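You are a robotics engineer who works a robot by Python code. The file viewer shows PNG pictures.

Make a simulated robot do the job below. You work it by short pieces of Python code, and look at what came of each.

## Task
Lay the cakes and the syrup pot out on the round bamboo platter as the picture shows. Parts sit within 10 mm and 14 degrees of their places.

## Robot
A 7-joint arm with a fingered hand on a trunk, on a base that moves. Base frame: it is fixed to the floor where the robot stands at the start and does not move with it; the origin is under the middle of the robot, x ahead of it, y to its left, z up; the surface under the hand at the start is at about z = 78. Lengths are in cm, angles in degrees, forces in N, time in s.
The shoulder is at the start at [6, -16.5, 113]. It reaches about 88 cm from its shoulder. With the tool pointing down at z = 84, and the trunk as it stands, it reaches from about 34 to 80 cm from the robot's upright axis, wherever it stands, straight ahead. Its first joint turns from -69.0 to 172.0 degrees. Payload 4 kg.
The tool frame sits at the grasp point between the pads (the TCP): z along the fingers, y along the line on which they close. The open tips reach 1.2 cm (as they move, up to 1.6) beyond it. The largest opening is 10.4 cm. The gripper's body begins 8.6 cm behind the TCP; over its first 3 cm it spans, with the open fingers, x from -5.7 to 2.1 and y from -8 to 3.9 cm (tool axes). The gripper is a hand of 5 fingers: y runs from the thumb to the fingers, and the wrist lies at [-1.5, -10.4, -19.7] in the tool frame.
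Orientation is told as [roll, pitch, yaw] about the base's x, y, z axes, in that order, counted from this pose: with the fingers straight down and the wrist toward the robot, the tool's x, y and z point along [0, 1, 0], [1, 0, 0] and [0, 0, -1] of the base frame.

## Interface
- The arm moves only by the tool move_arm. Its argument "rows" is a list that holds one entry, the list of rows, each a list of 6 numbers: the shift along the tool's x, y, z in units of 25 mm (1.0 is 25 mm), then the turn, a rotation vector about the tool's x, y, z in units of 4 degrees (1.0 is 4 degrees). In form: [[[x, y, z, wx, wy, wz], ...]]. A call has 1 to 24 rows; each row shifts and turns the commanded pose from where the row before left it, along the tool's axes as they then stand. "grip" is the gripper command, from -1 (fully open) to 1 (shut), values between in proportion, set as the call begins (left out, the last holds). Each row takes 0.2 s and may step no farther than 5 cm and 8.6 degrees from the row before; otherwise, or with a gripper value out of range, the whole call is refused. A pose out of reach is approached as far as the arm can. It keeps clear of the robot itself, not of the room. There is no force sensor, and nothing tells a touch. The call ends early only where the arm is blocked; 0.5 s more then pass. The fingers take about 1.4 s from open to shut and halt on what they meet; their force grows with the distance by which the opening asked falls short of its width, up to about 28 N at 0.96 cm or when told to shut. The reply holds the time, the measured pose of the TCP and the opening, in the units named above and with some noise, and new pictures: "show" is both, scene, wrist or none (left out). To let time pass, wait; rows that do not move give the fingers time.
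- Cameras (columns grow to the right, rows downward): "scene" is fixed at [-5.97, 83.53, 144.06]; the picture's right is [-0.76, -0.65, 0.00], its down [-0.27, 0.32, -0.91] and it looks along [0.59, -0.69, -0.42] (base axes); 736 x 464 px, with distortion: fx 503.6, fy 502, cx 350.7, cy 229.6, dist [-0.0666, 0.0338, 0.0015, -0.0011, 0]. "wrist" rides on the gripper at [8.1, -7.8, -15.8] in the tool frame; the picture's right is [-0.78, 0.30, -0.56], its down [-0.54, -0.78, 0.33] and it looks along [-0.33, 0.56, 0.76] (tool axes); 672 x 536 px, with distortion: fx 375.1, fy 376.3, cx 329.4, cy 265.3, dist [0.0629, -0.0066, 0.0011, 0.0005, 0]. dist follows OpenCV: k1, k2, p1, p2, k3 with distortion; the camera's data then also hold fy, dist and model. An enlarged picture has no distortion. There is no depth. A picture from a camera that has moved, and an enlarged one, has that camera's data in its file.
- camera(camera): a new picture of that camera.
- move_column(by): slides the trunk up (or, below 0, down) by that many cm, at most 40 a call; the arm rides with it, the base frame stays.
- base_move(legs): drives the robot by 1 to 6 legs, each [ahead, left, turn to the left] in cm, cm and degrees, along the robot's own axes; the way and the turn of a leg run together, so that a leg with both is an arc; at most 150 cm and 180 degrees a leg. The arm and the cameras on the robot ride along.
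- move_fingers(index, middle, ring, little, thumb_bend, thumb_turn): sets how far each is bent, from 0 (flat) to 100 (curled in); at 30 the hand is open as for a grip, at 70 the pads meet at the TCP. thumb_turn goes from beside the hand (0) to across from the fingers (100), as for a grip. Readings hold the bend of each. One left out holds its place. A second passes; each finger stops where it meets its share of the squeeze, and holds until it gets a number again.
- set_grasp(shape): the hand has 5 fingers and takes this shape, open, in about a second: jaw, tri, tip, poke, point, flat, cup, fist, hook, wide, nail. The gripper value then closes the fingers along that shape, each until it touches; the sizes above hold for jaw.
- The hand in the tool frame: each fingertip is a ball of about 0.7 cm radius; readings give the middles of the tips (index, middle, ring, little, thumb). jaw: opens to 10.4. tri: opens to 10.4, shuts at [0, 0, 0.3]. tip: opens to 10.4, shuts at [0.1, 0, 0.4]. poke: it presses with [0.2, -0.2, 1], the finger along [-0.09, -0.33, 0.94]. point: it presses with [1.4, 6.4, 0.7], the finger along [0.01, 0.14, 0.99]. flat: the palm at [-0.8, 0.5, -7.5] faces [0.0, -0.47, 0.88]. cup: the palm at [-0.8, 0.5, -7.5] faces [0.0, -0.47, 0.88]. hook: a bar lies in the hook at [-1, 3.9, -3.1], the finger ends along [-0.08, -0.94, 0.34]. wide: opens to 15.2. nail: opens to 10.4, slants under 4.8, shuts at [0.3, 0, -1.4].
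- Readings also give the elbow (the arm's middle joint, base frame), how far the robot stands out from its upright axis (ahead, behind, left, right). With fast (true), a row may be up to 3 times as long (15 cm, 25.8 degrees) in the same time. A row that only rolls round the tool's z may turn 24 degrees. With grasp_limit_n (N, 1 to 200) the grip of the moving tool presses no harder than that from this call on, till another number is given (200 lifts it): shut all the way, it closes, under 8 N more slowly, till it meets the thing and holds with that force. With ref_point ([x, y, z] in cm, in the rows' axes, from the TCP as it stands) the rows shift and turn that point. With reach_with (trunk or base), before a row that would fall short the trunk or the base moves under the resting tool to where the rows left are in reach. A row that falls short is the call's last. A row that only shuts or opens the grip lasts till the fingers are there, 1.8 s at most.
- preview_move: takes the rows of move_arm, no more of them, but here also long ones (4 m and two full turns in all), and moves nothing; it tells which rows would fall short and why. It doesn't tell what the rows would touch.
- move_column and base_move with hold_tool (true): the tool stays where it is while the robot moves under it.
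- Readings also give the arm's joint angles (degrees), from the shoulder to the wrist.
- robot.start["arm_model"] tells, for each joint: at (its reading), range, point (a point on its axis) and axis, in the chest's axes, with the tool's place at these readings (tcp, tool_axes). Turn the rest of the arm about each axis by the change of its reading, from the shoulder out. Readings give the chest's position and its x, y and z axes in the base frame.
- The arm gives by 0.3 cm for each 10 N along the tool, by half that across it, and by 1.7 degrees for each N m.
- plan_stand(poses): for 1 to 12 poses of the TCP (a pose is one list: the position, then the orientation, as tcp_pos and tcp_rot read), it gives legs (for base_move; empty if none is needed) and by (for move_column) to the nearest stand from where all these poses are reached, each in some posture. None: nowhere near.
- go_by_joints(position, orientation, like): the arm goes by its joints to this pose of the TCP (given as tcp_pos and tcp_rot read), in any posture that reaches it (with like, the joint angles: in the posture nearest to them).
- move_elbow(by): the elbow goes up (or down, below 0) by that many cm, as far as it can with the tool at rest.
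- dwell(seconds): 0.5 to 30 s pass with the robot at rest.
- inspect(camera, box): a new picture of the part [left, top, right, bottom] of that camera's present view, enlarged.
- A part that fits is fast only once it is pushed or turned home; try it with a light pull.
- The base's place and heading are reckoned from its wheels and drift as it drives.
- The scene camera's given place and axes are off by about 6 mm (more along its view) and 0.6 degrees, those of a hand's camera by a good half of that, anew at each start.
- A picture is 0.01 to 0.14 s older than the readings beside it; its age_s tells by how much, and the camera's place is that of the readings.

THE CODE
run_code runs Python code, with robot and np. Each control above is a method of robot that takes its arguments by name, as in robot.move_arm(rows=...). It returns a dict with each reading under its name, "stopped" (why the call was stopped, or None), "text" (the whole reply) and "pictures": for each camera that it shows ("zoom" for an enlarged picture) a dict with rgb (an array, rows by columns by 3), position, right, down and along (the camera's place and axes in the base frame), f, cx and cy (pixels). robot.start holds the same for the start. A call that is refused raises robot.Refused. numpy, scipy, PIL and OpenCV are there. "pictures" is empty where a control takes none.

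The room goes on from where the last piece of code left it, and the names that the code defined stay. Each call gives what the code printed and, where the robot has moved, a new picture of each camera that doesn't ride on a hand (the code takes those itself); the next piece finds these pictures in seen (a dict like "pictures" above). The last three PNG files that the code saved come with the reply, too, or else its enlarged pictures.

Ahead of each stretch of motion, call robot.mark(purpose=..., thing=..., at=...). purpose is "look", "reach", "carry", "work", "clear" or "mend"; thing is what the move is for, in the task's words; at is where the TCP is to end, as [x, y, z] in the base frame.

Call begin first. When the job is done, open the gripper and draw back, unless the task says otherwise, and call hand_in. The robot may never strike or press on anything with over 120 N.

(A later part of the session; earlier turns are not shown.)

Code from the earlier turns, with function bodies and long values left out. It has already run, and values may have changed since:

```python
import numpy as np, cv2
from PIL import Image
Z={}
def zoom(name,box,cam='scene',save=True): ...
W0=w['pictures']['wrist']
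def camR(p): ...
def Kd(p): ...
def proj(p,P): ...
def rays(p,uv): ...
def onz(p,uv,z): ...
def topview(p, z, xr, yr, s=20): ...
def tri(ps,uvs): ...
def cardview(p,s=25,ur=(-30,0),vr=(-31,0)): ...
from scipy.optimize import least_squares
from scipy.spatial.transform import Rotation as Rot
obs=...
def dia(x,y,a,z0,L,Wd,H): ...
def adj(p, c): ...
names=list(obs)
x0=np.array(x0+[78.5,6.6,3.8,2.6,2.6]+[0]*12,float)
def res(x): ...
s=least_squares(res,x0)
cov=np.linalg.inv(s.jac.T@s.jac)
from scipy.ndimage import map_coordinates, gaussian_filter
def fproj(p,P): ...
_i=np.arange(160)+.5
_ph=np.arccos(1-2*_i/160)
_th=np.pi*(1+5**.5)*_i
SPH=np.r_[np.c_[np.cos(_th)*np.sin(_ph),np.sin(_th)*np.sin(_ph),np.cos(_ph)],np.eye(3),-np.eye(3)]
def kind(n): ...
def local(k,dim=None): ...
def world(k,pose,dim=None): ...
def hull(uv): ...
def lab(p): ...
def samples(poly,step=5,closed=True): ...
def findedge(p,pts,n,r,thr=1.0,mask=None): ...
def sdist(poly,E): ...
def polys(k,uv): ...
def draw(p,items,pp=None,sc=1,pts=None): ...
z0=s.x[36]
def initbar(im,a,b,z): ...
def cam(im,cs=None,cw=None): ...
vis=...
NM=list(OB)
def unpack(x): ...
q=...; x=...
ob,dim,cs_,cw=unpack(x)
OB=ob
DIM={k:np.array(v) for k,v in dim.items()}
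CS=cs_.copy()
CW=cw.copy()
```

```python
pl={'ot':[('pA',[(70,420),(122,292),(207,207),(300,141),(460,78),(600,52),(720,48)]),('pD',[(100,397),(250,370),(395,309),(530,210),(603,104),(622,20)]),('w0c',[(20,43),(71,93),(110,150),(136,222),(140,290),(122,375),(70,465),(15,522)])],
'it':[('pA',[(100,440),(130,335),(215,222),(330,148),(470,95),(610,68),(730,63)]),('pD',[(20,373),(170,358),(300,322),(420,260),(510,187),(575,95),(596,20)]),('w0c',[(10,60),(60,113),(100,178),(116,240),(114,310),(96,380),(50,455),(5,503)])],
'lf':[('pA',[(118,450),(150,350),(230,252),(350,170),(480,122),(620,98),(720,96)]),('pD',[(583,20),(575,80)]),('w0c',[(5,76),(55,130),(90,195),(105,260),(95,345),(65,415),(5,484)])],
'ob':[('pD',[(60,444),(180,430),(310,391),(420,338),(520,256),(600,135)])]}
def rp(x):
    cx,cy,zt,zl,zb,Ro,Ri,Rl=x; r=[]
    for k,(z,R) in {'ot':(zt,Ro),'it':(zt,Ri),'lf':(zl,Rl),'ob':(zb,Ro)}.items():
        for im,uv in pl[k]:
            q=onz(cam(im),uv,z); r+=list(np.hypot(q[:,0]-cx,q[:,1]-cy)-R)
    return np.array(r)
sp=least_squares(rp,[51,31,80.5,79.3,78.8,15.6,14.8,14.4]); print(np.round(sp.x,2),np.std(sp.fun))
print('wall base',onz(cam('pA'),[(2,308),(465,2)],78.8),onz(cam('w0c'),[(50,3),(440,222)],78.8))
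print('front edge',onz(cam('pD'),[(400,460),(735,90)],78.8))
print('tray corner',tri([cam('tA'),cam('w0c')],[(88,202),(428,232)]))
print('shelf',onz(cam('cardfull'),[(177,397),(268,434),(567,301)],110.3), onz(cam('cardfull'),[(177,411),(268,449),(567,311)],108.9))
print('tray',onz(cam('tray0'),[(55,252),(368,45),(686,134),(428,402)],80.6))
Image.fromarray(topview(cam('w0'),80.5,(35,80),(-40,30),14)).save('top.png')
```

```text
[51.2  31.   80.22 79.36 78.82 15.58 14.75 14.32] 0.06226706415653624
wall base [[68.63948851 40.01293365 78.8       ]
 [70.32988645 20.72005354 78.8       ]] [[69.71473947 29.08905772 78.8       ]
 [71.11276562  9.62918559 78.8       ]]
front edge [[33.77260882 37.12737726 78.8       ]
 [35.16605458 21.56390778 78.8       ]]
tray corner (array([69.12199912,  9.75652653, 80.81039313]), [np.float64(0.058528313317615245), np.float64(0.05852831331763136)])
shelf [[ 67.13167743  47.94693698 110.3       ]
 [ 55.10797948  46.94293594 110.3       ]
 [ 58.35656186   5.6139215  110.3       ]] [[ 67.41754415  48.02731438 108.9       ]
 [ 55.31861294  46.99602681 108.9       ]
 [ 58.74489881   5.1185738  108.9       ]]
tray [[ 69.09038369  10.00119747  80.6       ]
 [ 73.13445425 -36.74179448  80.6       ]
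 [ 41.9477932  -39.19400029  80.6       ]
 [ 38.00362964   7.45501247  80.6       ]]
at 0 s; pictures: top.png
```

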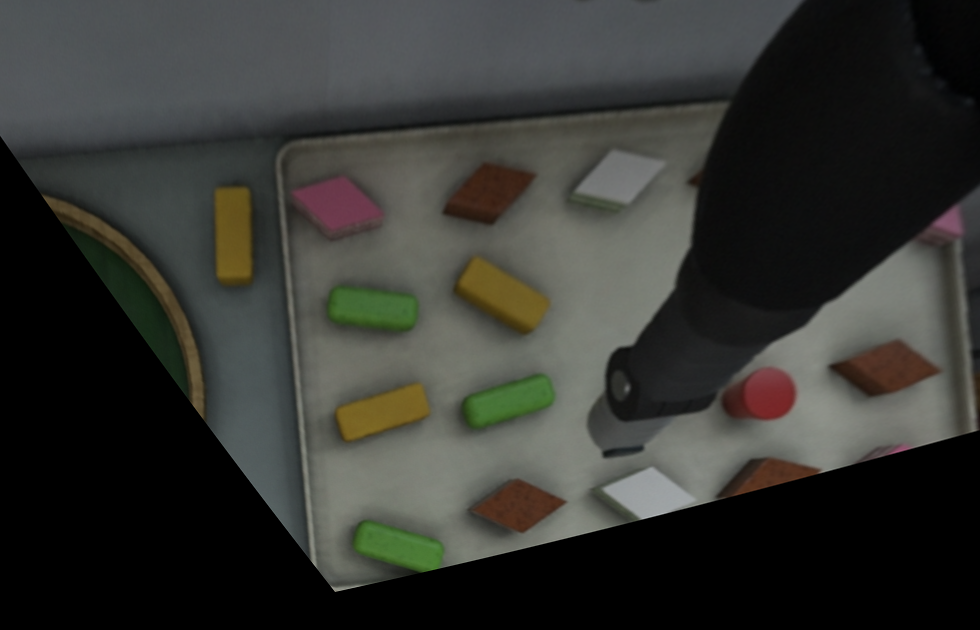

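```python
AM=robot.start['arm_model']; Q0=np.array(AM['at']); PT=np.array(AM['point']); AX=np.array(AM['axis']); AX/=np.linalg.norm(AX,axis=1,keepdims=True); RG=np.array(AM['range'])
T0=np.array(AM['tcp']); R0=np.array(AM['tool_axes']).T
RD=np.array([[0,1,0],[1,0,0],[0,0,-1.]]).T
def Rtool(rpy): return Rot.from_euler('xyz',rpy,degrees=True).as_matrix()@RD
def rod(a,t):
    K=np.array([[0,-a[2],a[1]],[a[2],0,-a[0]],[-a[1],a[0],0]]); return np.eye(3)+np.sin(t)*K+(1-np.cos(t))*K@K
def fk(q):
    R=np.eye(3); t=np.zeros(3); pts=[]; axs=[]
    for i in range(7):
        pts.append(R@PT[i]+t); axs.append(R@AX[i])
        Ri=rod(AX[i],np.radians(q[i]-Q0[i])); t=R@(PT[i]-Ri@PT[i])+t; R=R@Ri
    return R@T0+t,R@R0,np.array(pts),np.array(axs)
def ik(p,R,q,it=60):
    q=np.array(q,float); mid=RG.mean(1); half=(RG[:,1]-RG[:,0])/2
    for k in range(it):
        pp,RR,pts,axs=fk(q); e=np.r_[p-pp,20*Rot.from_matrix(R@RR.T).as_rotvec()]
        J=np.r_[np.cross(axs,pp-pts).T,20*axs.T]
        Ji=J.T@np.linalg.inv(J@J.T+1.0*np.eye(6)); d=Ji@e
        if k<it-15:
            u=(q-mid)/half; d+=(np.eye(7)-np.linalg.pinv(J)@J)@(-0.3*u**3)
        d*=min(1,.3/max(np.abs(d).max(),1e-9)); q=np.clip(q+np.degrees(d),RG[:,0]+2,RG[:,1]-2)
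    pp,RR,pts,axs=fk(q); err=np.linalg.norm(np.r_[p-pp,20*Rot.from_matrix(R@RR.T).as_rotvec()])
    return q,err,pts
for base in [(3,18,113),(3,18,103)]:
    print('chest',base)
    for nm,P in [('P2',(65.4,-36)),('P3',(46.3,-34)),('W1',(67,-14)),('G3',(41,1.6)),('P1',(65,6)),('ctr',(51.2,31)),('farL',(61,38)),('L',(50,43)),('near',(41,25))]:
        row=''
        for yaw in range(-75,136,15):
            q,err,pts=ik(np.array([*P,81])-base,Rtool([0,0,yaw]),Q0,40)
            m=np.minimum(q-RG[:,0],RG[:,1]-q)
            row+='   -  ' if err>.3 else '%3d/%d '%(m.min(),m.argmin()+1)
        print('%5s'%nm,row)
print('      ',''.join('%5d '%y for y in range(-75,136,15)))
tv=topview(cam('platter'),79.36,(41,61),(21,41),25).astype(float)[...,1]
tv=gaussian_filter(tv,1)-gaussian_filter(tv,12)
from scipy.ndimage import rotate
sc=[(a_,rotate(tv,a_,reshape=False,order=1)[80:-80,80:-80].mean(0).std()) for a_ in np.arange(-12,12.1,1)]
print([(int(a_),round(v,2)) for a_,v in sc])
```

```text
chest (3, 18, 113)
   P2  40/5  38/5  41/5  29/7   2/7    -     -     -     -     -     -     -     -     -     -  
   P3  28/5  27/5  29/5  36/5  29/7    -     -     -     -     -     -     -     -     -     -  
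   W1  30/6  36/5  31/5  31/5  36/5  26/7    -     -     -     -     -     -     -     -     -  
   G3  14/6  10/4   6/4   3/4    -     -    3/4   6/4   7/7    -     -     -     -     -     -  
   P1  23/6  28/6  33/6  32/5  28/5  30/5  38/5  15/7    -     -     -     -     -     -     -  
  ctr   8/2  11/2  14/2  18/2  22/2  28/2  27/5  26/5  32/5  26/7    -     -     -     -     -  
 farL    -     -     -    6/2  11/2  16/2  21/2  24/2  26/2    -     -     -     -     -     -  
    L    -     -     -     -    3/2   8/2  14/2  18/2  22/2  24/2   3/7    -     -     -     -  
 near  15/2  16/2  18/2  21/2  21/4  17/4  15/4  14/4  15/4  18/4  14/7    -     -     -     -  
chest (3, 18, 103)
   P2  36/6  40/5  44/5  25/7   2/7    -     -     -     -     -     -     -     -     -     -  
   P3  25/6  34/4  34/4  36/4  17/7    -     -     -     -     -     -     -     -     -     -  
   W1  23/6  29/6  36/6  39/5  43/7  22/7    -     -     -     -     -     -     -     -     -  
   G3  10/4   5/4    -     -     -     -     -     -    3/7    -     -     -     -     -     -  
   P1  18/6  23/6  28/6  34/6  39/5  41/5  35/7  12/7    -     -     -     -     -     -     -  
  ctr   9/2  12/2  15/2  19/2  24/2  30/2  34/4  34/4  35/4  21/7    -     -     -     -     -  
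 farL    -     -    2/2   7/2  12/2  18/2  22/2  26/2  27/7    -     -     -     -     -     -  
    L    -     -     -     -    5/2  10/2  15/2  19/2  23/2  26/2   2/7    -     -     -     -  
 near  17/6  18/2  20/2  21/4  16/4  12/4  10/4   9/4  10/4  13/4   9/7    -     -     -     -  
         -75   -60   -45   -30   -15     0    15    30    45    60    75    90   105   120   135 
[(-12, np.float64(0.32)), (-11, np.float64(0.37)), (-10, np.float64(0.44)), (-9, np.float64(0.51)), (-8, np.float64(0.61)), (-7, np.float64(0.78)), (-6, np.float64(0.99)), (-5, np.float64(1.12)), (-4, np.float64(1.07)), (-3, np.float64(0.88)), (-2, np.float64(0.69)), (-1, np.float64(0.55)), (0, np.float64(0.45)), (1, np.float64(0.38)), (2, np.float64(0.3)), (3, np.float64(0.24)), (4, np.float64(0.22)), (5, np.float64(0.22)), (6, np.float64(0.21)), (7, np.float64(0.19)), (8, np.float64(0.16)), (9, np.float64(0.16)), (10, np.float64(0.15)), (11, np.float64(0.14)), (12, np.float64(0.13))]
at 0 s; pictures: none, as the robot has not moved
```

```python
def rows_between(pa,Ra,pb,Rb,n):
    rv=Rot.from_matrix(Ra.T@Rb).as_rotvec(); out=[]; R=Ra.copy()
    for i in range(n):
        out.append(list(np.r_[R.T@(pb-pa)/n/2.5,np.degrees(rv)/n/4])); R=R@Rot.from_rotvec(rv/n).as_matrix()
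    return out
st=robot.start; pc=np.array(st['tcp_pos']); Rc=Rtool(st['tcp_rot'])
for P,yaw in [((62,-20,81),-25),((62,-20,81),15),((62,-20,81),35),((48,15,81),35),((48,15,81),70),((48,15,81),95),((48,15,81),-85)]:
    r=robot.preview_move(rows=[rows_between(pc,Rc,np.array(P,float),Rtool([0,0,yaw]),12)])
    print(P,yaw,r['text'])
print(r.keys())
```

```text
(62, -20, 81) -25 every row is in reach
fingertips at the last pose, as now bent (base frame): [[67.6, -21.9, 80.8], [66.9, -23.5, 80.7], [66.2, -25.1, 81.1], [65.4, -26.3, 83.0], [56.7, -17.5, 80.9]]
(62, -20, 81) 15 every row is in reach
fingertips at the last pose, as now bent (base frame): [[67.5, -17.9, 80.8], [68.0, -19.6, 80.7], [68.5, -21.2, 81.1], [68.7, -22.7, 83.0], [56.3, -21.5, 80.9]]
(62, -20, 81) 35 would fall short: row 12 (row 12: joint 7 at its end (1 is at the shoulder); short by 2.4 cm and 2.0 degrees; another posture of the arm reaches the last pose; with reach_with the robot looks for a place from which the rows are in reach)
fingertips at the last pose, as now bent (base frame): [[66.5, -16.2, 80.8], [67.5, -17.5, 80.7], [68.5, -18.9, 81.1], [69.2, -20.3, 83.0], [57.2, -23.4, 80.9]]
(48, 15, 81) 35 every row is in reach
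fingertips at the last pose, as now bent (base frame): [[52.4, 18.8, 80.6], [53.5, 17.5, 80.6], [54.5, 16.1, 81.0], [55.2, 14.7, 82.9], [43.2, 11.6, 80.7]]
(48, 15, 81) 70 every row is in reach
fingertips at the last pose, as now bent (base frame): [[49.4, 20.6, 80.6], [51.1, 20.1, 80.5], [52.7, 19.6, 80.9], [54.0, 18.9, 82.8], [46.0, 9.4, 80.8]]
(48, 15, 81) 95 would fall short: row 10, 11, 12 (row 10: joint 7 at its end (1 is at the shoulder); short by 2.6 cm and 8.0 degrees; another posture of the arm reaches the last pose; with reach_with the robot looks for a place from which the rows are in reach)
fingertips at the last pose, as now bent (base frame): [[46.9, 20.7, 80.6], [48.6, 20.9, 80.5], [50.3, 21.1, 80.9], [51.8, 21.0, 82.8], [48.5, 9.1, 80.8]]
(48, 15, 81) -85 every row is in reach
fingertips at the last pose, as now bent (base frame): [[49.1, 9.3, 80.7], [47.4, 9.0, 80.6], [45.7, 8.9, 81.0], [44.2, 8.9, 82.9], [47.5, 20.9, 80.7]]
dict_keys(['stopped', 'text', 'every row is in reach', 'fingertips at the last pose, as now bent (base frame)', 'pictures'])
at 0 s; pictures: scene
```

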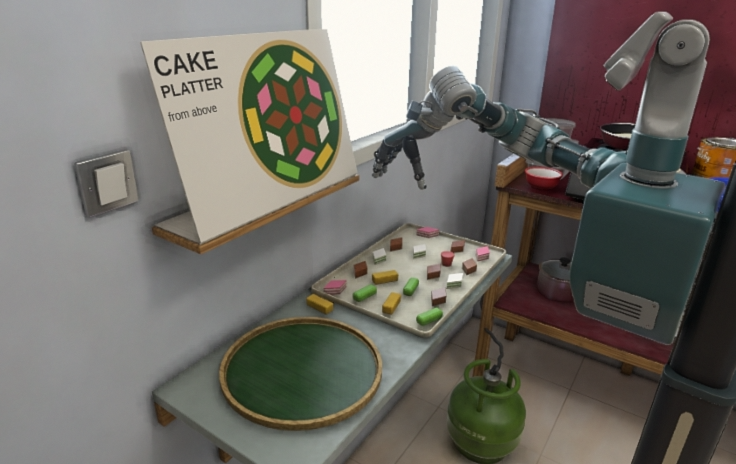

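```python
p=zoom('hand0',[355,55,575,195],save=False)
im=np.clip(p['rgb']*1.4,0,255).astype(np.uint8)
ch=np.array(st['chest position']); _,_,pts,axs=fk(Q0)
pa=cam('hand0')
for P in list(pts[3:]+ch)+[pc,pc+Rc@[8.1,-7.8,-15.8]]+[pc+Rc@np.array(t) for t in st['fingertips']]:
    u=fproj(pa,P)[0]; cv2.circle(im,(int(u[0]),int(u[1])),3,(255,0,0),-1)
Wp=pts[5]+ch; d=(Wp-pa['position'])@pa['along']; u=fproj(pa,Wp)[0]
for r_ in (5,7): cv2.circle(im,(int(u[0]),int(u[1])),int(r_*pa['f']/d),(255,255,0),1)
Image.fromarray(im).save('hand0.png')
def scan(pl_,Rl):
    # all swivels of the present posture branch
    q,err,_=ik(pl_,Rl,[60,20,-40,80,-100,60,-120],50)
    if err>.3:
        q,err,_=ik(pl_,Rl,Q0,50)
        if err>.3: return -1,q
    return np.minimum(q-RG[:,0],RG[:,1]-q).min(),q
TH=4.8; CEN=np.array([51.2,31.0]); RAD={'B':5.70,'D':8.98,'L':12.04}
def slot(k,phi): a_=np.radians(phi+TH); return CEN+RAD[k]*np.array([np.cos(a_),np.sin(a_)])
need=[('B30',slot('B',30),-85),('D120',slot('D',120),-85),('D300',slot('D',300),-85),('G30',slot('L',30),35),('Y90',slot('L',90),5),('G150',slot('L',150),-25),('Y210',slot('L',210),35),('B330',slot('B',330),35),
('P2',OB['P2'][:2],-80),('P2',OB['P2'][:2],-20),('P3',OB['P3'][:2],-25),('B4',OB['B4'][:2],-13),('B6',OB['B6'][:2],-25),('G3',OB['G3'][:2],-16),('G2',OB['G2'][:2],17),('Y3',OB['Y3'][:2],17),('P1',OB['P1'][:2],16)]
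print(' '*18,' '.join('%5s'%n[0] for n in need))
for bx,by,h,cz in [(0,12,15,113),(0,12,30,113),(0,16,20,113),(-3,10,35,113),(0,12,25,105),(0,16,20,105),(2,8,30,118)]:
    Rb=Rot.from_euler('z',h,degrees=True).as_matrix(); out=[]
    for n,P,yaw in need:
        m,q=scan(Rb.T@(np.r_[P,81]-[bx,by,cz]),Rb.T@Rtool([0,0,yaw])); out.append('  -  ' if m<0 else '%3d/%d'%(m,np.minimum(q-RG[:,0],RG[:,1]-q).argmin()+1))
    print('%18s'%str((bx,by,h,cz)),' '.join(out))
```

```text
B30  D120  D300   G30   Y90  G150  Y210  B330    P2    P2    P3    B4    B6    G3    G2    Y3    P1
  (0, 12, 15, 113)   3/2   2/2  12/6  34/2  18/2  14/2  16/5  32/5  37/5  24/7  25/5  18/5   5/4   -    21/4  18/4  35/5
  (0, 12, 30, 113)   9/6  10/6  13/6  36/5  34/3  23/6   8/4  27/5  42/5  25/7  19/2  18/5   -     -    17/4  12/4  33/5
  (0, 16, 20, 113)  10/6  10/6  14/6  39/5  31/2  24/6   9/4  30/5  37/5  13/7  30/2  22/5   4/4   -    22/4  16/4  36/5
 (-3, 10, 35, 113)   9/6   8/6  12/6  39/5  35/3  23/6  12/4  29/5  44/6  23/7  18/2  18/2   3/4   -    19/5  15/4  35/5
  (0, 12, 25, 105)   4/6   5/6   9/6  45/3  32/2  22/6   7/4  37/4  28/6  23/7  15/2  15/2   -     -    14/4   9/4  39/7
  (0, 16, 20, 105)   6/6   7/6  10/6  45/3  32/2  23/6   5/4  36/4  32/6  12/7  18/2  18/2   -     -    18/4  12/4  34/7
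   (2, 8, 30, 118)  10/6   9/6  15/6  32/5  29/2  22/2   5/5  20/5  39/5  45/2  10/5   2/5   -     -     -     5/5  22/5
at 0 s; pictures: hand0.png
```

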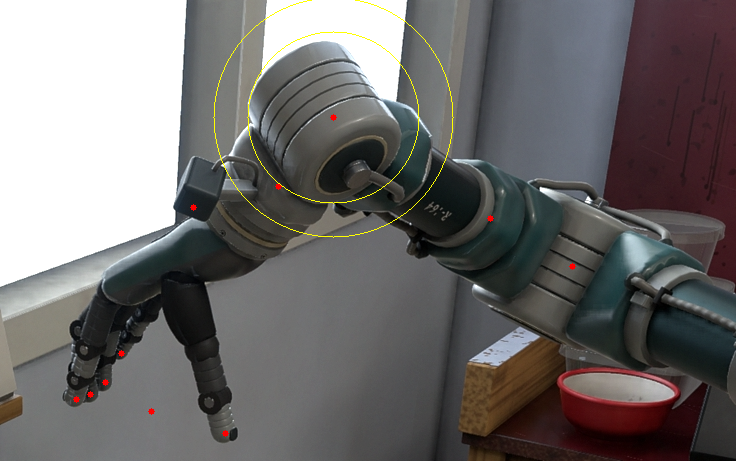

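```python
robot.mark(purpose='reach',thing='first cake',at=[65.4,-35.9,81.2])
r=robot.set_grasp(shape='tip'); print(r['text'])
p=zoom('hand1',[360,100,480,200]); w1=robot.camera(camera='wrist')['pictures']['wrist']; Z['w1']=w1
Image.fromarray(np.clip(p['rgb']*1.5,0,255).astype(np.uint8)).save('hand1.png')
Image.fromarray(w1['rgb']).save('w1.png')
```

```text
clock: 0.9
tcp_pos: [52.09, -0.24, 109.25]
tcp_rot: [0.1, 0.1, 0.0]
opening: 10.32
shape: tip
bend: [31.0, 90.0, 92.0, 92.0, 30.0, 97.0]
fingertips: [[0.08, 5.82, 0.35], [-0.9, -0.32, -4.27], [-2.48, -0.75, -4.98], [-3.63, -0.91, -5.63], [0.01, -5.85, 0.2]]
joint angles: [93.4, 27.2, -65.0, 108.9, -116.3, 106.0, -108.7]
elbow: [36.91, -30.29, 115.73]
trunk travel left (down, up): [-62.5, 28.5]
robot x, y, heading: [-0.01, 0.0, 0.0]
stands out: [58.9, 24.0, 24.0, 37.9]
chest position: [0.26, -0.28, 113.04]
chest axes: [[1.0, 0.0, -0.0028], [0.0, 1.0, 0.0018], [0.0028, -0.0018, 1.0]]
at 1 s; pictures: scene, hand1.png, w1.png
```

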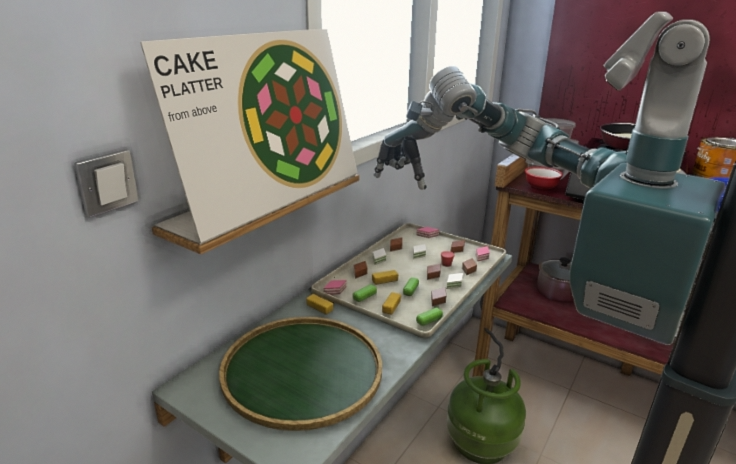

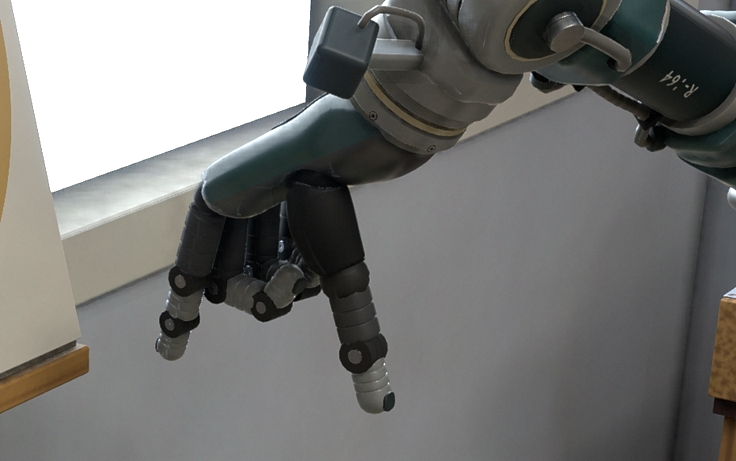

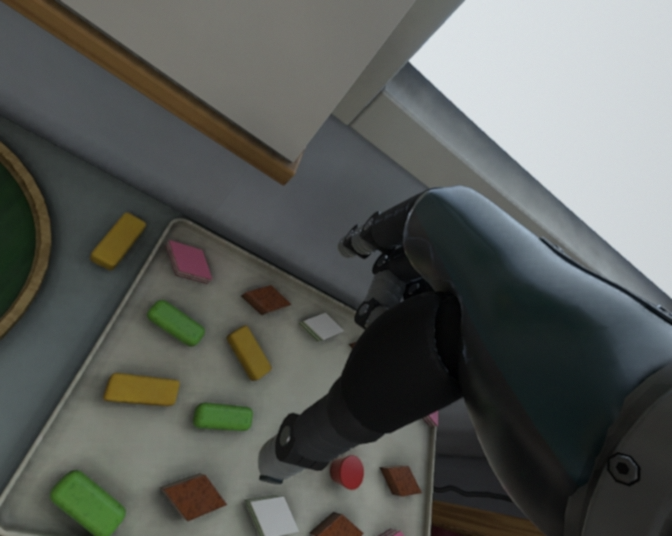

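```python
def Rg(yaw,tilt=0): return Rtool([0,0,yaw])@Rot.from_euler('y',tilt,degrees=True).as_matrix()
print(Rg(-85,12)@[-1.5,-10.4,-19.7],Rg(35,-12)@[-1.5,-10.4,-19.7])
def wrap(a,lo): return (a-lo)%180+lo
# name, slot kind, phi, pinch heading minus long axis, tilt
JOB=[('P2','D',300,-60,0),('B4','B',330,60,0),('W2','D',0,60,0),('B6','B',30,60,12),('P3','D',60,60,0),('B2','B',90,60,0),('W3','D',120,60,0),('B1','B',150,60,0),
('P1','D',180,60,0),('B3','B',210,60,0),('W1','D',240,60,0),('B5','B',270,60,0),
('G1','L',30,90,-12),('Y2','L',330,90,0),('Y1','L',90,0,0),('G3','L',150,90,0),('Y3','L',210,90,0),('G2','L',270,90,0)]
def tgt(k,phi): return np.r_[slot(k,phi),TH+phi+(0 if k=='B' else 90)]
need=[]
for n,k,phi,off,tl in JOB:
    t=tgt(k,phi); need+=[(n,OB[n][:2],wrap(OB[n][2]+off,-100),tl),(k+str(phi),t[:2],wrap(t[2]+off,-100),tl)]
print([(n[0],round(n[2])) for n in need])
for bx,by,h,cz in [(-3,14,20,113),(-4,14,30,113),(-5,12,35,113),(-3,16,25,113),(-4,17,20,113),(-3,14,25,110),(-3,14,25,116)]:
    Rb=Rot.from_euler('z',h,degrees=True).as_matrix(); out=[]
    for n,P,yaw,tl in need:
        m,q=scan(Rb.T@(np.r_[P,82]-[bx,by,cz]),Rb.T@Rg(yaw,tl)); out.append((round(m),n,int(np.minimum(q-RG[:,0],RG[:,1]-q).argmin()+1)))
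    print((bx,by,h,cz),sorted(out)[:9])
```

```text
[-6.44833223  9.87557034 18.9576402 ] [-10.0269066   -3.81194     19.58137527]
[('P2', -20), ('D300', -25), ('B4', -13), ('B330', 35), ('W2', -25), ('D0', -25), ('B6', -25), ('B30', -85), ('P3', -25), ('D60', 35), ('B2', -25), ('B90', -25), ('W3', -37), ('D120', -85), ('B1', -13), ('B150', 35), ('P1', -44), ('D180', -25), ('B3', -37), ('B210', -85), ('W1', -13), ('D240', 35), ('B5', -28), ('B270', -25), ('G1', -7), ('L30', 35), ('Y2', -31), ('L330', -25), ('Y1', 1), ('L90', 5), ('G3', -16), ('L150', -25), ('Y3', 17), ('L210', 35), ('G2', 17), ('L270', -85)]
(-3, 14, 20, 113) [(2, 'G3', 4), (7, 'B6', 4), (8, 'D120', 6), (13, 'B30', 6), (14, 'B210', 6), (15, 'L270', 6), (15, 'P2', 7), (15, 'W3', 4), (16, 'L210', 4)]
(-4, 14, 30, 113) [(-1, 'G3', 4), (5, 'B6', 5), (10, 'D120', 6), (10, 'P2', 7), (12, 'L210', 4), (13, 'B210', 6), (13, 'L270', 6), (14, 'B30', 6), (14, 'W3', 4)]
(-5, 12, 35, 113) [(-1, 'G3', 4), (4, 'B6', 5), (9, 'D120', 6), (11, 'P2', 7), (12, 'L270', 6), (13, 'B210', 6), (13, 'B30', 6), (13, 'L210', 4), (14, 'W3', 4)]
(-3, 16, 25, 113) [(-1, 'G3', 4), (6, 'B6', 5), (8, 'P2', 7), (10, 'D120', 6), (11, 'L210', 4), (14, 'B210', 6), (14, 'B30', 6), (14, 'L270', 6), (15, 'W3', 4)]
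(-4, 17, 20, 113) [(3, 'P2', 7), (4, 'G3', 4), (10, 'B6', 5), (10, 'D120', 6), (14, 'B210', 6), (14, 'B30', 6), (15, 'L210', 4), (15, 'L270', 6), (19, 'W3', 4)]
(-3, 14, 25, 110) [(-1, 'G3', 4), (4, 'B6', 4), (8, 'D120', 6), (11, 'L210', 4), (12, 'B30', 6), (12, 'L270', 6), (12, 'W3', 4), (13, 'B210', 6), (14, 'P2', 7)]
(-3, 14, 25, 116) [(-1, 'B6', 5), (3, 'G3', 4), (10, 'D120', 6), (13, 'L210', 5), (14, 'P2', 7), (14, 'W3', 5), (15, 'B210', 6), (15, 'B30', 6), (15, 'L270', 6)]
at 1 s; pictures: none, as the robot has not moved
```

```python
crit=[n for n in need if n[0] in ('G3','B6','D120','B30','P2','L210','W3','L90','L30','D60','B2','G2','B4','L150','L270')]
for bx,by,h,cz in [(-6,14,20,113),(-6,14,25,113),(-7,14,28,113),(-5,15,18,113),(-6,12,30,113),(-5,14,22,115),(-7,16,22,112),(-4,15,15,113),(-8,13,32,113)]:
    Rb=Rot.from_euler('z',h,degrees=True).as_matrix(); out=[]
    for n,P,yaw,tl in crit:
        m,q=scan(Rb.T@(np.r_[P,82]-[bx,by,cz]),Rb.T@Rg(yaw,tl)); out.append((round(m),n,int(np.minimum(q-RG[:,0],RG[:,1]-q).argmin()+1)))
    print((bx,by,h,cz),sorted(out)[:7])
```

```text
(-6, 14, 20, 113) [(7, 'D120', 6), (7, 'G3', 4), (8, 'P2', 7), (12, 'B6', 4), (14, 'B30', 6), (14, 'L270', 6), (20, 'W3', 4)]
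(-6, 14, 25, 113) [(5, 'G3', 4), (8, 'D120', 6), (8, 'P2', 7), (10, 'B6', 5), (14, 'B30', 6), (14, 'L270', 6), (18, 'L210', 4)]
(-7, 14, 28, 113) [(5, 'P2', 7), (6, 'G3', 4), (8, 'D120', 6), (10, 'B6', 5), (13, 'L270', 6), (14, 'B30', 6), (18, 'L210', 4)]
(-5, 15, 18, 113) [(6, 'G3', 4), (7, 'P2', 7), (8, 'D120', 6), (12, 'B6', 4), (14, 'B30', 6), (15, 'L270', 6), (19, 'L210', 4)]
(-6, 12, 30, 113) [(3, 'G3', 4), (8, 'B6', 5), (8, 'D120', 6), (13, 'B30', 6), (13, 'L270', 6), (14, 'P2', 7), (16, 'W3', 4)]
(-5, 14, 22, 115) [(6, 'G3', 4), (7, 'B6', 5), (9, 'D120', 6), (10, 'P2', 7), (15, 'B30', 6), (15, 'L270', 6), (17, 'L210', 5)]
(-7, 16, 22, 112) [(-1, 'P2', 7), (7, 'G3', 4), (8, 'D120', 6), (14, 'B30', 6), (14, 'B6', 4), (14, 'L270', 6), (19, 'L210', 4)]
(-4, 15, 15, 113) [(6, 'G3', 4), (7, 'D120', 6), (10, 'P2', 7), (11, 'B6', 4), (13, 'B30', 2), (15, 'L270', 6), (19, 'L210', 4)]
(-8, 13, 32, 113) [(4, 'P2', 7), (6, 'G3', 4), (8, 'D120', 6), (10, 'B6', 5), (13, 'L270', 6), (14, 'B30', 6), (18, 'L210', 4)]
at 1 s; pictures: none, as the robot has not moved
```

```python
st=r; pc=np.array(st['tcp_pos']); Rc=Rtool(st['tcp_rot'])
bx,by,h=-5,13.5,20; Rb=Rot.from_euler('z',h,degrees=True).as_matrix()
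for n,P,yaw,tl in need:
    pm=Rb.T@(np.r_[52,10,86]-[bx,by,0]); Rm=Rb.T@Rg(-20)
    rows=rows_between(pc,Rc,pm,Rm,8)+rows_between(pm,Rm,Rb.T@(np.r_[P,81.2]-[bx,by,0]),Rb.T@Rg(yaw,tl),14)
    t=robot.preview_move(rows=[rows])['text'].split('\n')[0]
    if not t.startswith('every'): print(n,round(yaw),t)
print('done')
```

```text
done
at 1 s; pictures: scene
```

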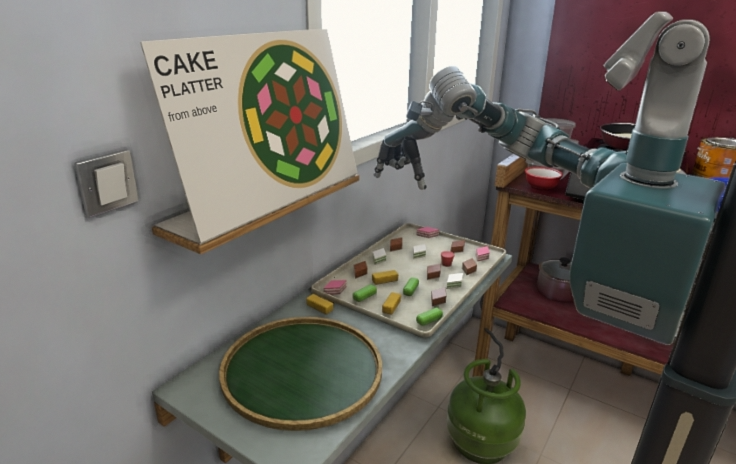

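```python
robot.mark(purpose='reach',thing='pink cake',at=[65.4,-35.9,81.2])
r=robot.base_move(legs=[[-2.8,14.1,20]],hold_tool=True); print(r['text'])
rr=robot.camera(camera='wrist'); Z['w2']=rr['pictures']['wrist']
Image.fromarray(draw(Z['w2'],OB,cam('w2'))).save('w2.png')
```

```text
clock: 4.4
tcp_pos: [52.28, 0.57, 109.08]
tcp_rot: [0.0, -0.2, 0.4]
opening: 10.36
shape: tip
bend: [30.0, 93.0, 95.0, 96.0, 30.0, 97.0]
fingertips: [[-0.06, 5.8, 0.23], [-0.89, -0.27, -4.72], [-2.49, -0.73, -5.58], [-3.62, -0.93, -6.09], [0.06, -5.88, 0.17]]
joint angles: [87.1, 72.9, -56.3, 115.2, -110.5, 98.8, -125.9]
elbow: [28.45, -25.48, 113.45]
trunk travel left (down, up): [-62.5, 28.5]
robot x, y, heading: [-5.09, 13.44, 20.1]
stands out: [55.8, 24.0, 24.0, 56.3]
chest position: [-4.8, 13.52, 113.03]
chest axes: [[0.9372, 0.3487, -0.0019], [-0.3487, 0.9372, 0.0033], [0.0029, -0.0025, 1.0]]
at 4 s; pictures: scene, w2.png
```

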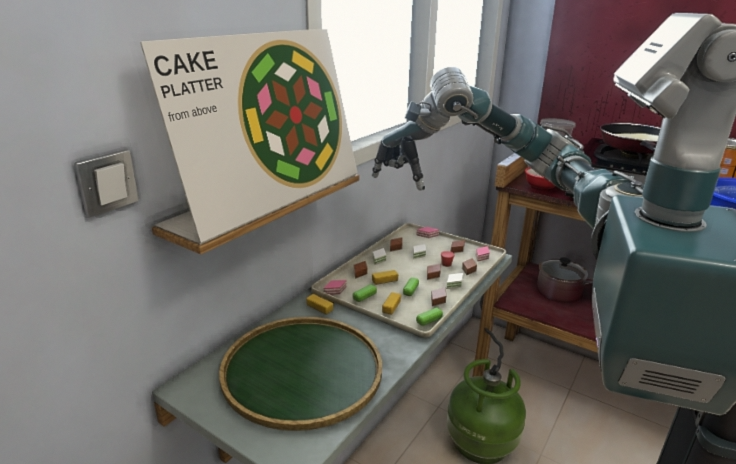

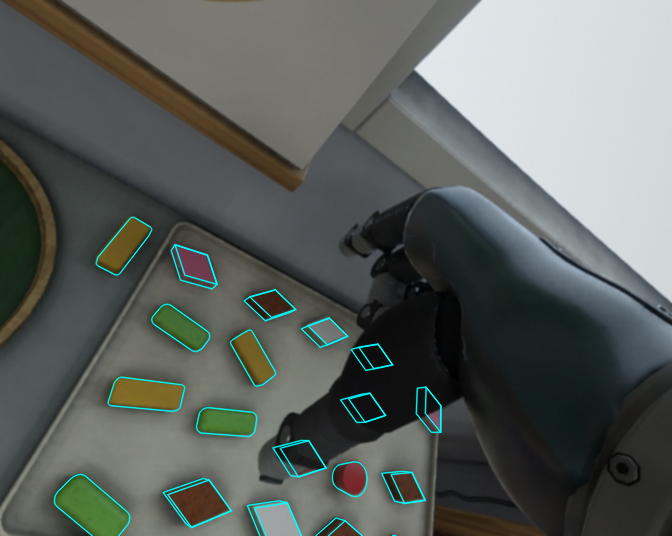

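```python
ST=r; LOG=[]
def cur(): return np.array(ST['tcp_pos'],float),Rtool(ST['tcp_rot'])
def gv(o): return float(np.clip(1-2*o/10.4,-1,1))
def densepath(pts,rad):
    pts=[np.array(p,float) for p in pts]; out=[pts[0]]
    for i in range(1,len(pts)-1):
        a,b,c=pts[i-1],pts[i],pts[i+1]; la,lc=np.linalg.norm(a-b),np.linalg.norm(c-b)
        ra=min(rad[i-1][0],la*(.95 if i==1 else .5)); rc=min(rad[i-1][1],lc*(.95 if i==len(pts)-2 else .5))
        A=b+(a-b)/la*ra; C=b+(c-b)/lc*rc
        out+=list(np.linspace(out[-1],A,30)[1:]); t=np.linspace(0,1,30)[1:,None]; out+=list((1-t)**2*A+2*t*(1-t)*b+t*t*C)
    out+=list(np.linspace(out[-1],pts[-1],30)[1:]); return np.array(out)
def plan(pts,Rb_,rad=None,vmax=4.6,acc=1.3,rot=(0,1),start=None):
    p0,R0_=start or cur(); pts=[p0]+list(pts)
    D=densepath(pts,rad or [(6,6)]*(len(pts)-2)); s=np.r_[0,np.cumsum(np.linalg.norm(np.diff(D,axis=0),axis=1))]+np.arange(len(D))*1e-7
    S=np.linspace(0,s[-1],400); D=np.c_[[np.interp(S,s,D[:,i]) for i in range(3)]].T
    rv=Rot.from_matrix(R0_.T@Rb_).as_rotvec(); ang=np.degrees(np.linalg.norm(rv))
    a0=rot[0] if rot[0]>1 else rot[0]*S[-1]; a1=S[-1]+rot[1] if rot[1]<0 else rot[1]*S[-1]
    u=np.clip((S-a0)/(a1-a0),0,1); u=.5*u+.5*u*u*(3-2*u)
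    dl=np.maximum(np.linalg.norm(np.diff(D,axis=0),axis=1),np.diff(u)*ang*vmax/8.0)+1e-9; L=np.r_[0,np.cumsum(dl)]
    T=np.diff(D,axis=0); T/=np.maximum(np.linalg.norm(T,axis=1,keepdims=True),1e-9); kap=np.r_[0,np.linalg.norm(np.diff(T,axis=0),axis=1)/dl[1:],0]
    kap=gaussian_filter(kap,3); v=np.minimum(vmax,np.sqrt(acc*1.2/np.maximum(kap,1e-6))); v[0]=v[-1]=0
    for i in range(1,400): v[i]=min(v[i],np.sqrt(v[i-1]**2+2*acc*dl[i-1]))
    for i in range(398,-1,-1): v[i]=min(v[i],np.sqrt(v[i+1]**2+2*acc*dl[i]))
    t=np.r_[0,np.cumsum(2*dl/(v[1:]+v[:-1]))]; n=max(1,int(np.ceil(t[-1]))); tt=np.linspace(0,t[-1],n+1)
    P=np.c_[[np.interp(tt,t,D[:,i]) for i in range(3)]].T; U=np.interp(tt,t,u)
    return [(P[i],R0_@Rot.from_rotvec(rv*U[i]).as_matrix()) for i in range(n+1)]
def torows(path):
    return [[float(v) for v in np.r_[Ra.T@(pb-pa)/2.5,np.degrees(Rot.from_matrix(Ra.T@Rb_).as_rotvec())/4]] for (pa,Ra),(pb,Rb_) in zip(path[:-1],path[1:])]
def spheres(o):
    return np.array([[0,o/2+.62,.8,.65],[0,-o/2-.75,.6,.8],[.2,o/2+1.5,-1,.8],[.4,o/2+2.3,-3.3,.9],[.8,3.2,-8,1.3],[0,-o/2-1.1,-1.6,1],[0,-4,-7,1.5],[-1,3.3,-4,1],[-2.6,3,-4,1],[-4.2,2.7,-5,1],[-1,1,-3.1,.9],[-3,1,-3.6,.9],[-4.3,2,-8.5,1.5],[8.6,-8.7,-17,2.5],[-1.5,-10.4,-19.7,5.3]])
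def room(path,o=4.8):
    S=spheres(o); dw=ds=99
    for p,R in path:
        C=p+S[:,:3]@R.T; dw=min(dw,((72.0-.085*C[:,1]-C[:,0])-S[:,3]).min())
        d=np.c_[np.maximum(58.8-.08*C[:,1]-C[:,0],0),np.maximum(np.maximum(5-C[:,1],C[:,1]-48),0),np.maximum(108.9-C[:,2],0)]
        ds=min(ds,(np.linalg.norm(d,axis=1)-S[:,3]).min())
    return round(dw,1),round(ds,1)
def go(path,grip=None,show='none',extra=0,**kw):
    global ST
    rows=torows(path)+[[0.]*6]*extra
    if grip is not None: kw['grip']=grip
    while rows:
        part,rows=rows[:24],rows[24:]
        ST=robot.move_arm(rows=[part],show=show if not rows else 'none',**kw)
        if ST['stopped']: raise RuntimeError(ST['text'])
    p,R=cur(); e=p-path[-1][0]; er=np.degrees(Rot.from_matrix(R@path[-1][1].T).as_rotvec())
    print('t',ST['clock'],'at',ST['tcp_pos'],ST['tcp_rot'],'err',np.round(e,2),np.round(er,1),'open',ST['opening'],'n',len(path)-1)
    return ST
NW=[2]
def wpic():
    global ST
    rr=robot.camera(camera='wrist'); NW[0]+=1; nm='w%d'%NW[0]; Z[nm]=rr['pictures']['wrist']
    if 'tcp_pos' in rr: ST=rr
    Z[nm]['st']={k:ST[k] for k in ('tcp_pos','tcp_rot','opening','fingertips')}
    return nm
print(rr.keys())
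g=OB['P2']; yaw=wrap(g[2]-60,-100)
path=plan([[g[0],g[1],88.5],[g[0],g[1],84.6]],Rg(yaw),rad=[(10,3)],rot=(0,-4))
print(len(path),room(path))
p1=plan([[59.5,-19.5,97.5]],Rg(-11))
go(p1,grip=gv(4.8)); a=wpic()
go(plan([[g[0],g[1],90],[g[0],g[1],84.6]],Rg(yaw),rad=[(10,4)],rot=(0,-4))); b=wpic()
print(ST['text'])
for n in (a,b): Image.fromarray(draw(Z[n],OB,cam(n),sc=1.5)).save(n+'.png')
```

```text
dict_keys(['stopped', 'text', 'taken', 'pictures'])
15 (np.float64(4.3), np.float64(3.5))
t 7.2 at [59.41, -19.37, 97.56] [-0.1, 0.2, -10.7] err [-0.09  0.13  0.06] [-0.1  0.2  0.3] open 4.57 n 9
t 9.4 at [65.48, -35.97, 84.74] [0.0, -0.2, -20.4] err [ 0.06 -0.05  0.14] [-0.1 -0.2 -0.3] open 4.57 n 9
clock: 9.4
tcp_pos: [65.48, -35.97, 84.74]
tcp_rot: [0.0, -0.2, -20.4]
opening: 4.57
shape: tip
bend: [51.0, 93.0, 95.0, 96.0, 52.0, 100.0]
fingertips: [[0.04, 3.06, 0.45], [-0.89, -0.27, -4.72], [-2.49, -0.73, -5.58], [-3.68, -0.92, -6.26], [-0.02, -3.18, 0.28]]
joint angles: [58.2, 82.0, -67.4, 58.2, -102.8, 44.6, -157.3]
elbow: [23.7, -28.72, 109.83]
joints allow a turn about the tool's z of: [80.0, 0.0]
trunk travel left (down, up): [-62.5, 28.5]
robot x, y, heading: [-5.08, 13.43, 20.1]
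stands out: [53.6, 24.0, 24.0, 77.4]
chest position: [-4.82, 13.4, 112.94]
chest axes: [[0.9373, 0.3486, -0.0015], [-0.3486, 0.9373, 0.0049], [0.0031, -0.004, 1.0]]
at 9 s; pictures: scene, w3.png, w4.png
```

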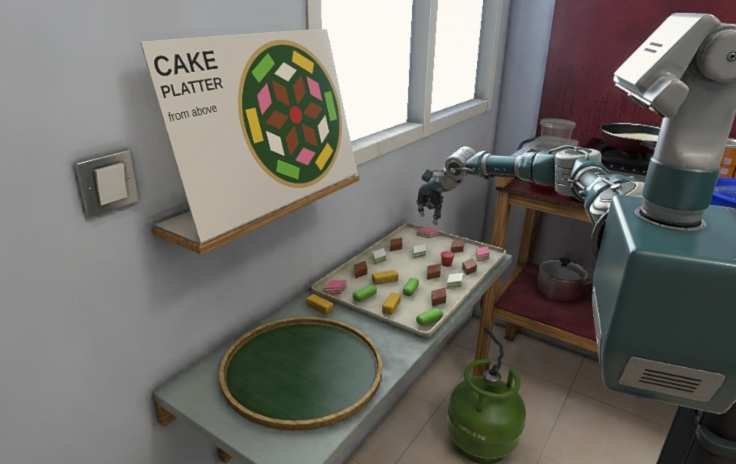

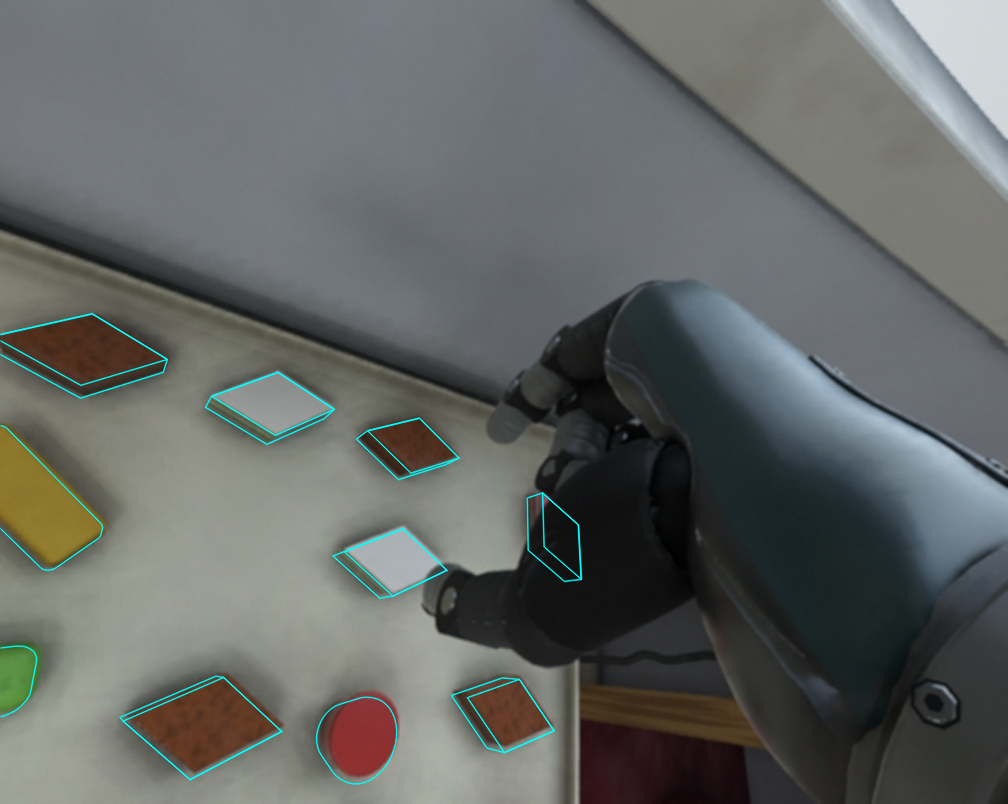

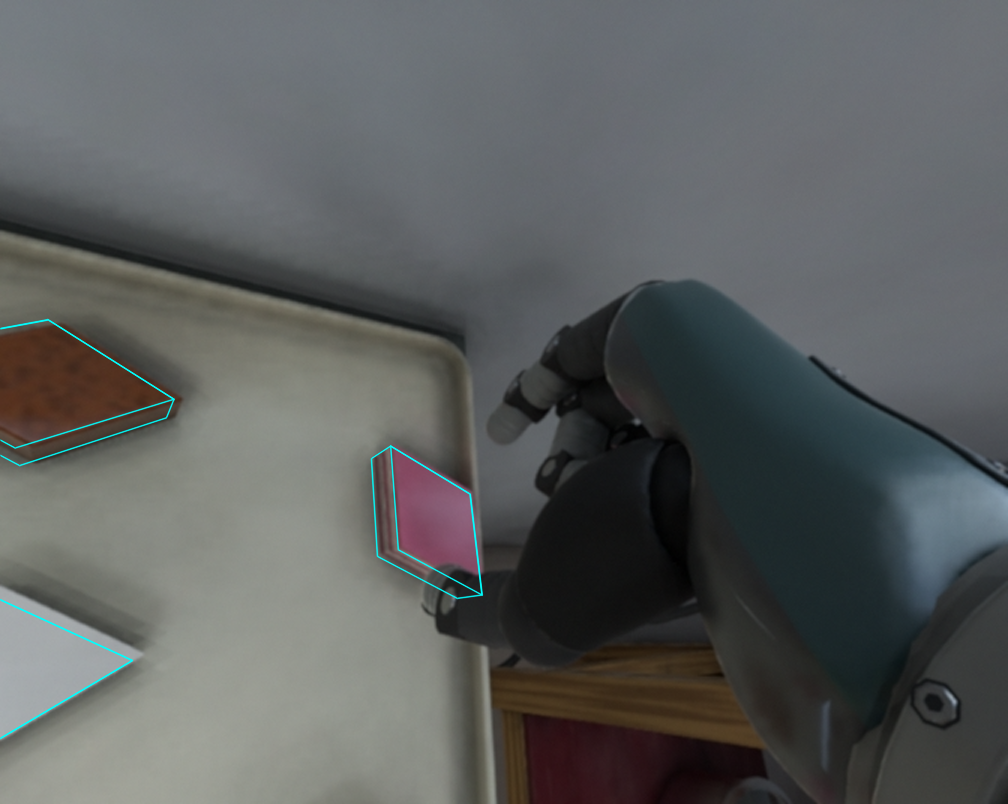

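```python
def handmask(p):
    m=np.zeros(p['rgb'].shape[:2],np.uint8); s_=p['st']
    cv2.fillPoly(m,[(np.array([(600,300),(640,272),(705,272),(1008,475),(1008,804),(780,804),(690,618),(560,678),(500,655),(492,590),(528,490),(545,420),(560,390)])/1.5).astype(np.int32)],1)
    pp=np.array(s_['tcp_pos']); R=Rtool(s_['tcp_rot']); ft=np.array(s_['fingertips'])
    ui,ut,ut2=fproj(adj(p,CW),pp+np.array([ft[0],ft[4],ft[4]+[0,-.9,-2.3]])@R.T).astype(int)
    mid=(np.array([400,225])+ui)//2+np.array([-8,-10])
    for a_,b_,t in ((ui,mid,32),(mid,(405,220),38),(ut,ut2,40),(ut2,(365,400),54)): cv2.line(m,tuple(int(v) for v in a_),tuple(int(v) for v in b_),1,t)
    return m>0
Z['w2']['st']={k:r[k] for k in ('tcp_pos','tcp_rot','opening','fingertips')}
def visible(im,ob):
    p=cam(im); h,w_=p['rgb'].shape[:2]; out=[]
    for n in ob:
        P=world(kind(n),ob[n])
        Pc=(P-p['position'])@camR(p).T
        if Pc[:,2].min()<3 or (np.hypot(Pc[:,0],Pc[:,1])/Pc[:,2]).max()>1.5: continue
        uv=fproj(p,P)
        if ((uv[:,0]>0)&(uv[:,0]<w_)&(uv[:,1]>0)&(uv[:,1]<h)).mean()>.3: out.append(n)
    return out
from scipy.sparse import lil_matrix
def bundle(vis,ob0,tips=(),radii=(5,3,2),zkey=None):
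    global CS,CW
    NM=[n for n in ob0 if any(n in v for v in vis.values())]; WV=[i for i in vis if i[0]=='w']; n=len(NM)
    zk={k:(1 if k=='Y1' else 0) for k in NM}
    x=np.r_[np.concatenate([ob0[k][:3] for k in NM]),ob0['B1'][3],ob0['Y1'][3],DIM['D'],DIM['Y'],DIM['G'],DIM['R'],CS,CW,np.zeros(6*len(WV))]
    def un(x):
        ob={k:np.r_[x[3*i:3*i+3],x[3*n+zk[k]]] for i,k in enumerate(NM)}; j=3*n+2
        dim={'D':x[j:j+3],'Y':x[j+3:j+7],'G':x[j+7:j+11],'R':x[j+11:j+14]}; cs_,cw=x[j+14:j+20],x[j+20:j+26]; dv=x[j+26:].reshape(-1,6)
        C={im:(adj(Z[im],cw+dv[WV.index(im)]) if im in WV else adj(Z[im],cs_)) for im in vis}
        return ob,dim,cs_,cw,dv,C
    for r_ in radii:
        ob,dim,cs_,cw,dv,C=un(x); Es=[]
        for im,ns in vis.items():
            mk=handmask(Z[im]) if im in WV else None
            for nn in ns:
                k=kind(nn); uv=fproj(C[im],world(k,ob[nn],dim[k]))
                for j,q in enumerate(polys(k,uv)):
                    E,_=findedge(Z[im],*samples(q,5),r_,mask=mk)
                    if len(E): Es.append((im,nn,j,E))
        def rs(x):
            ob,dim,cs_,cw,dv,C=un(x); out=[]; Wd={nn:world(kind(nn),ob[nn],dim[kind(nn)]) for nn in NM}
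            for im,nn,j,E in Es:
                uv=fproj(C[im],Wd[nn]); out.append(sdist(hull(uv) if j==0 else uv[:4],E))
            out=np.concatenate(out); out=np.sign(out)*np.sqrt(np.log1p((out/.7)**2))*.5
            tp=[(fproj(adj(Z[im],cw if im[0]=='w' else cs_),P)[0]-uv)/sg for im,P,uv,sg in tips]
            return np.r_[out,np.ravel(tp),cs_/np.array([.5,.5,.7,.5,.5,.5]),cw/np.array([.2,.2,.3,.25,.25,.25]),(dv/np.array([.05,.05,.05,.1,.1,.1])).ravel(),ob['R'][2] if 'R' in ob else 0]
        s2=least_squares(rs,x,max_nfev=10); x=s2.x
    cov=np.linalg.pinv(s2.jac.T@s2.jac); print('sd z',np.sqrt(cov[3*n,3*n]))
    return un(x)
vis2={k:v for k,v in vis.items() if k[0]=='t'}
for im in ('w2','w3','w4'): vis2[im]=visible(im,OB)
ob,dim,cs_,cw,dv,C=bundle(vis2,OB,radii=(7,4,2.5))
print({k:np.round(v,2) for k,v in dim.items()},np.round(cs_,2),np.round(cw,2)); print(np.round(dv,2))
for n in ob: print(n,np.round(ob[n],2),np.round(ob[n]-OB[n],2))
OB.update(ob); DIM={k:np.array(v) for k,v in dim.items()}; CS=cs_.copy(); CW=cw.copy()
def tipdraw(im,p,s_):
    pp=np.array(s_['tcp_pos']); R=Rtool(s_['tcp_rot'])
    for t in np.array(s_['fingertips'])[[0,4]]:
        P=pp+R@t; u=fproj(p,P)[0]; rad=.7*p['f']/((P-p['position'])@p['along'])
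        cv2.circle(im,(int(u[0]*16),int(u[1]*16)),int(rad*16),(255,255,0),1,cv2.LINE_AA,4)
    return im
zoom('s4',[390,185,470,245],save=False); zoom('w4z',[230,240,400,420],cam='wrist',save=False)
Image.fromarray(tipdraw(draw(Z['s4'],OB,cam('s4')),cam('s4'),ST)).save('o1.png')
Image.fromarray(tipdraw(draw(Z['w4z'],OB,cam('w4z')),cam('w4z'),ST)).save('o2.png')
```

```text
sd z 0.2651927725163725
{'D': array([6.81, 3.92, 1.92]), 'Y': array([6.58, 2.6 , 2.12, 0.45]), 'G': array([6.51, 2.52, 2.13, 0.76]), 'R': array([1.8 , 1.35, 3.14])} [-0.15  0.24 -0.83 -0.01 -0.06 -0.29] [ 0.06  0.06  0.02 -0.28 -0.05 -0.04]
[[ 0.01  0.    0.01  0.01  0.01 -0.03]
 [ 0.    0.02  0.   -0.06 -0.01 -0.01]
 [-0.01 -0.02 -0.01  0.   -0.01  0.03]]
P1 [  65.34    5.83 -103.53   78.77] [ 0.15 -0.04  0.06 -0.53]
B1 [ 66.41  -5.11 -72.92  78.77] [ 0.19 -0.15  0.12 -0.53]
W1 [ 67.26 -14.28 -72.94  78.77] [ 0.19 -0.23  0.33 -0.53]
B2 [ 68.03 -23.34 -84.95  78.77] [ 0.21 -0.32  0.05 -0.53]
W2 [ 60.53 -24.03 -84.69  78.77] [ 0.13 -0.31  0.   -0.53]
P2 [  65.62  -36.35 -139.86   78.77] [ 0.2  -0.43  0.26 -0.53]
B3 [ 53.79 -33.76 -97.19  78.77] [ 0.07 -0.41 -0.04 -0.53]
P3 [ 46.27 -34.41 -84.77  78.77] [-0.01 -0.38  0.07 -0.53]
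B4 [ 45.46 -25.29 -72.95  78.77] [ 0.   -0.31 -0.26 -0.53]
B5 [ 51.29 -16.74 -87.56  78.77] [ 0.04 -0.24  0.24 -0.53]
W3 [ 44.66 -16.21 -96.87  78.77] [-0.04 -0.21  0.14 -0.53]
B6 [ 43.84  -7.1  -85.01  78.77] [-0.05 -0.15  0.06 -0.53]
Y1 [63.42 13.41  1.15 78.35] [ 0.1   0.08 -0.1  -0.47]
Y2 [  59.06   -6.04 -121.04   78.77] [ 0.15 -0.21  0.13 -0.53]
Y3 [ 50.58   2.61 -72.85  78.77] [ 0.04 -0.1   0.19 -0.53]
G1 [ 58.08   3.31 -96.82  78.77] [ 0.09 -0.06  0.11 -0.53]
G2 [ 51.37  -6.45 -72.97  78.77] [ 0.03 -0.15 -0.01 -0.53]
G3 [  40.87    1.54 -106.05   78.77] [-0.08 -0.06  0.11 -0.53]
R [ 51.59 -23.91   0.13  78.77] [ 0.04 -0.3   0.1  -0.53]
at 9 s; pictures: o1.png, o2.png
```

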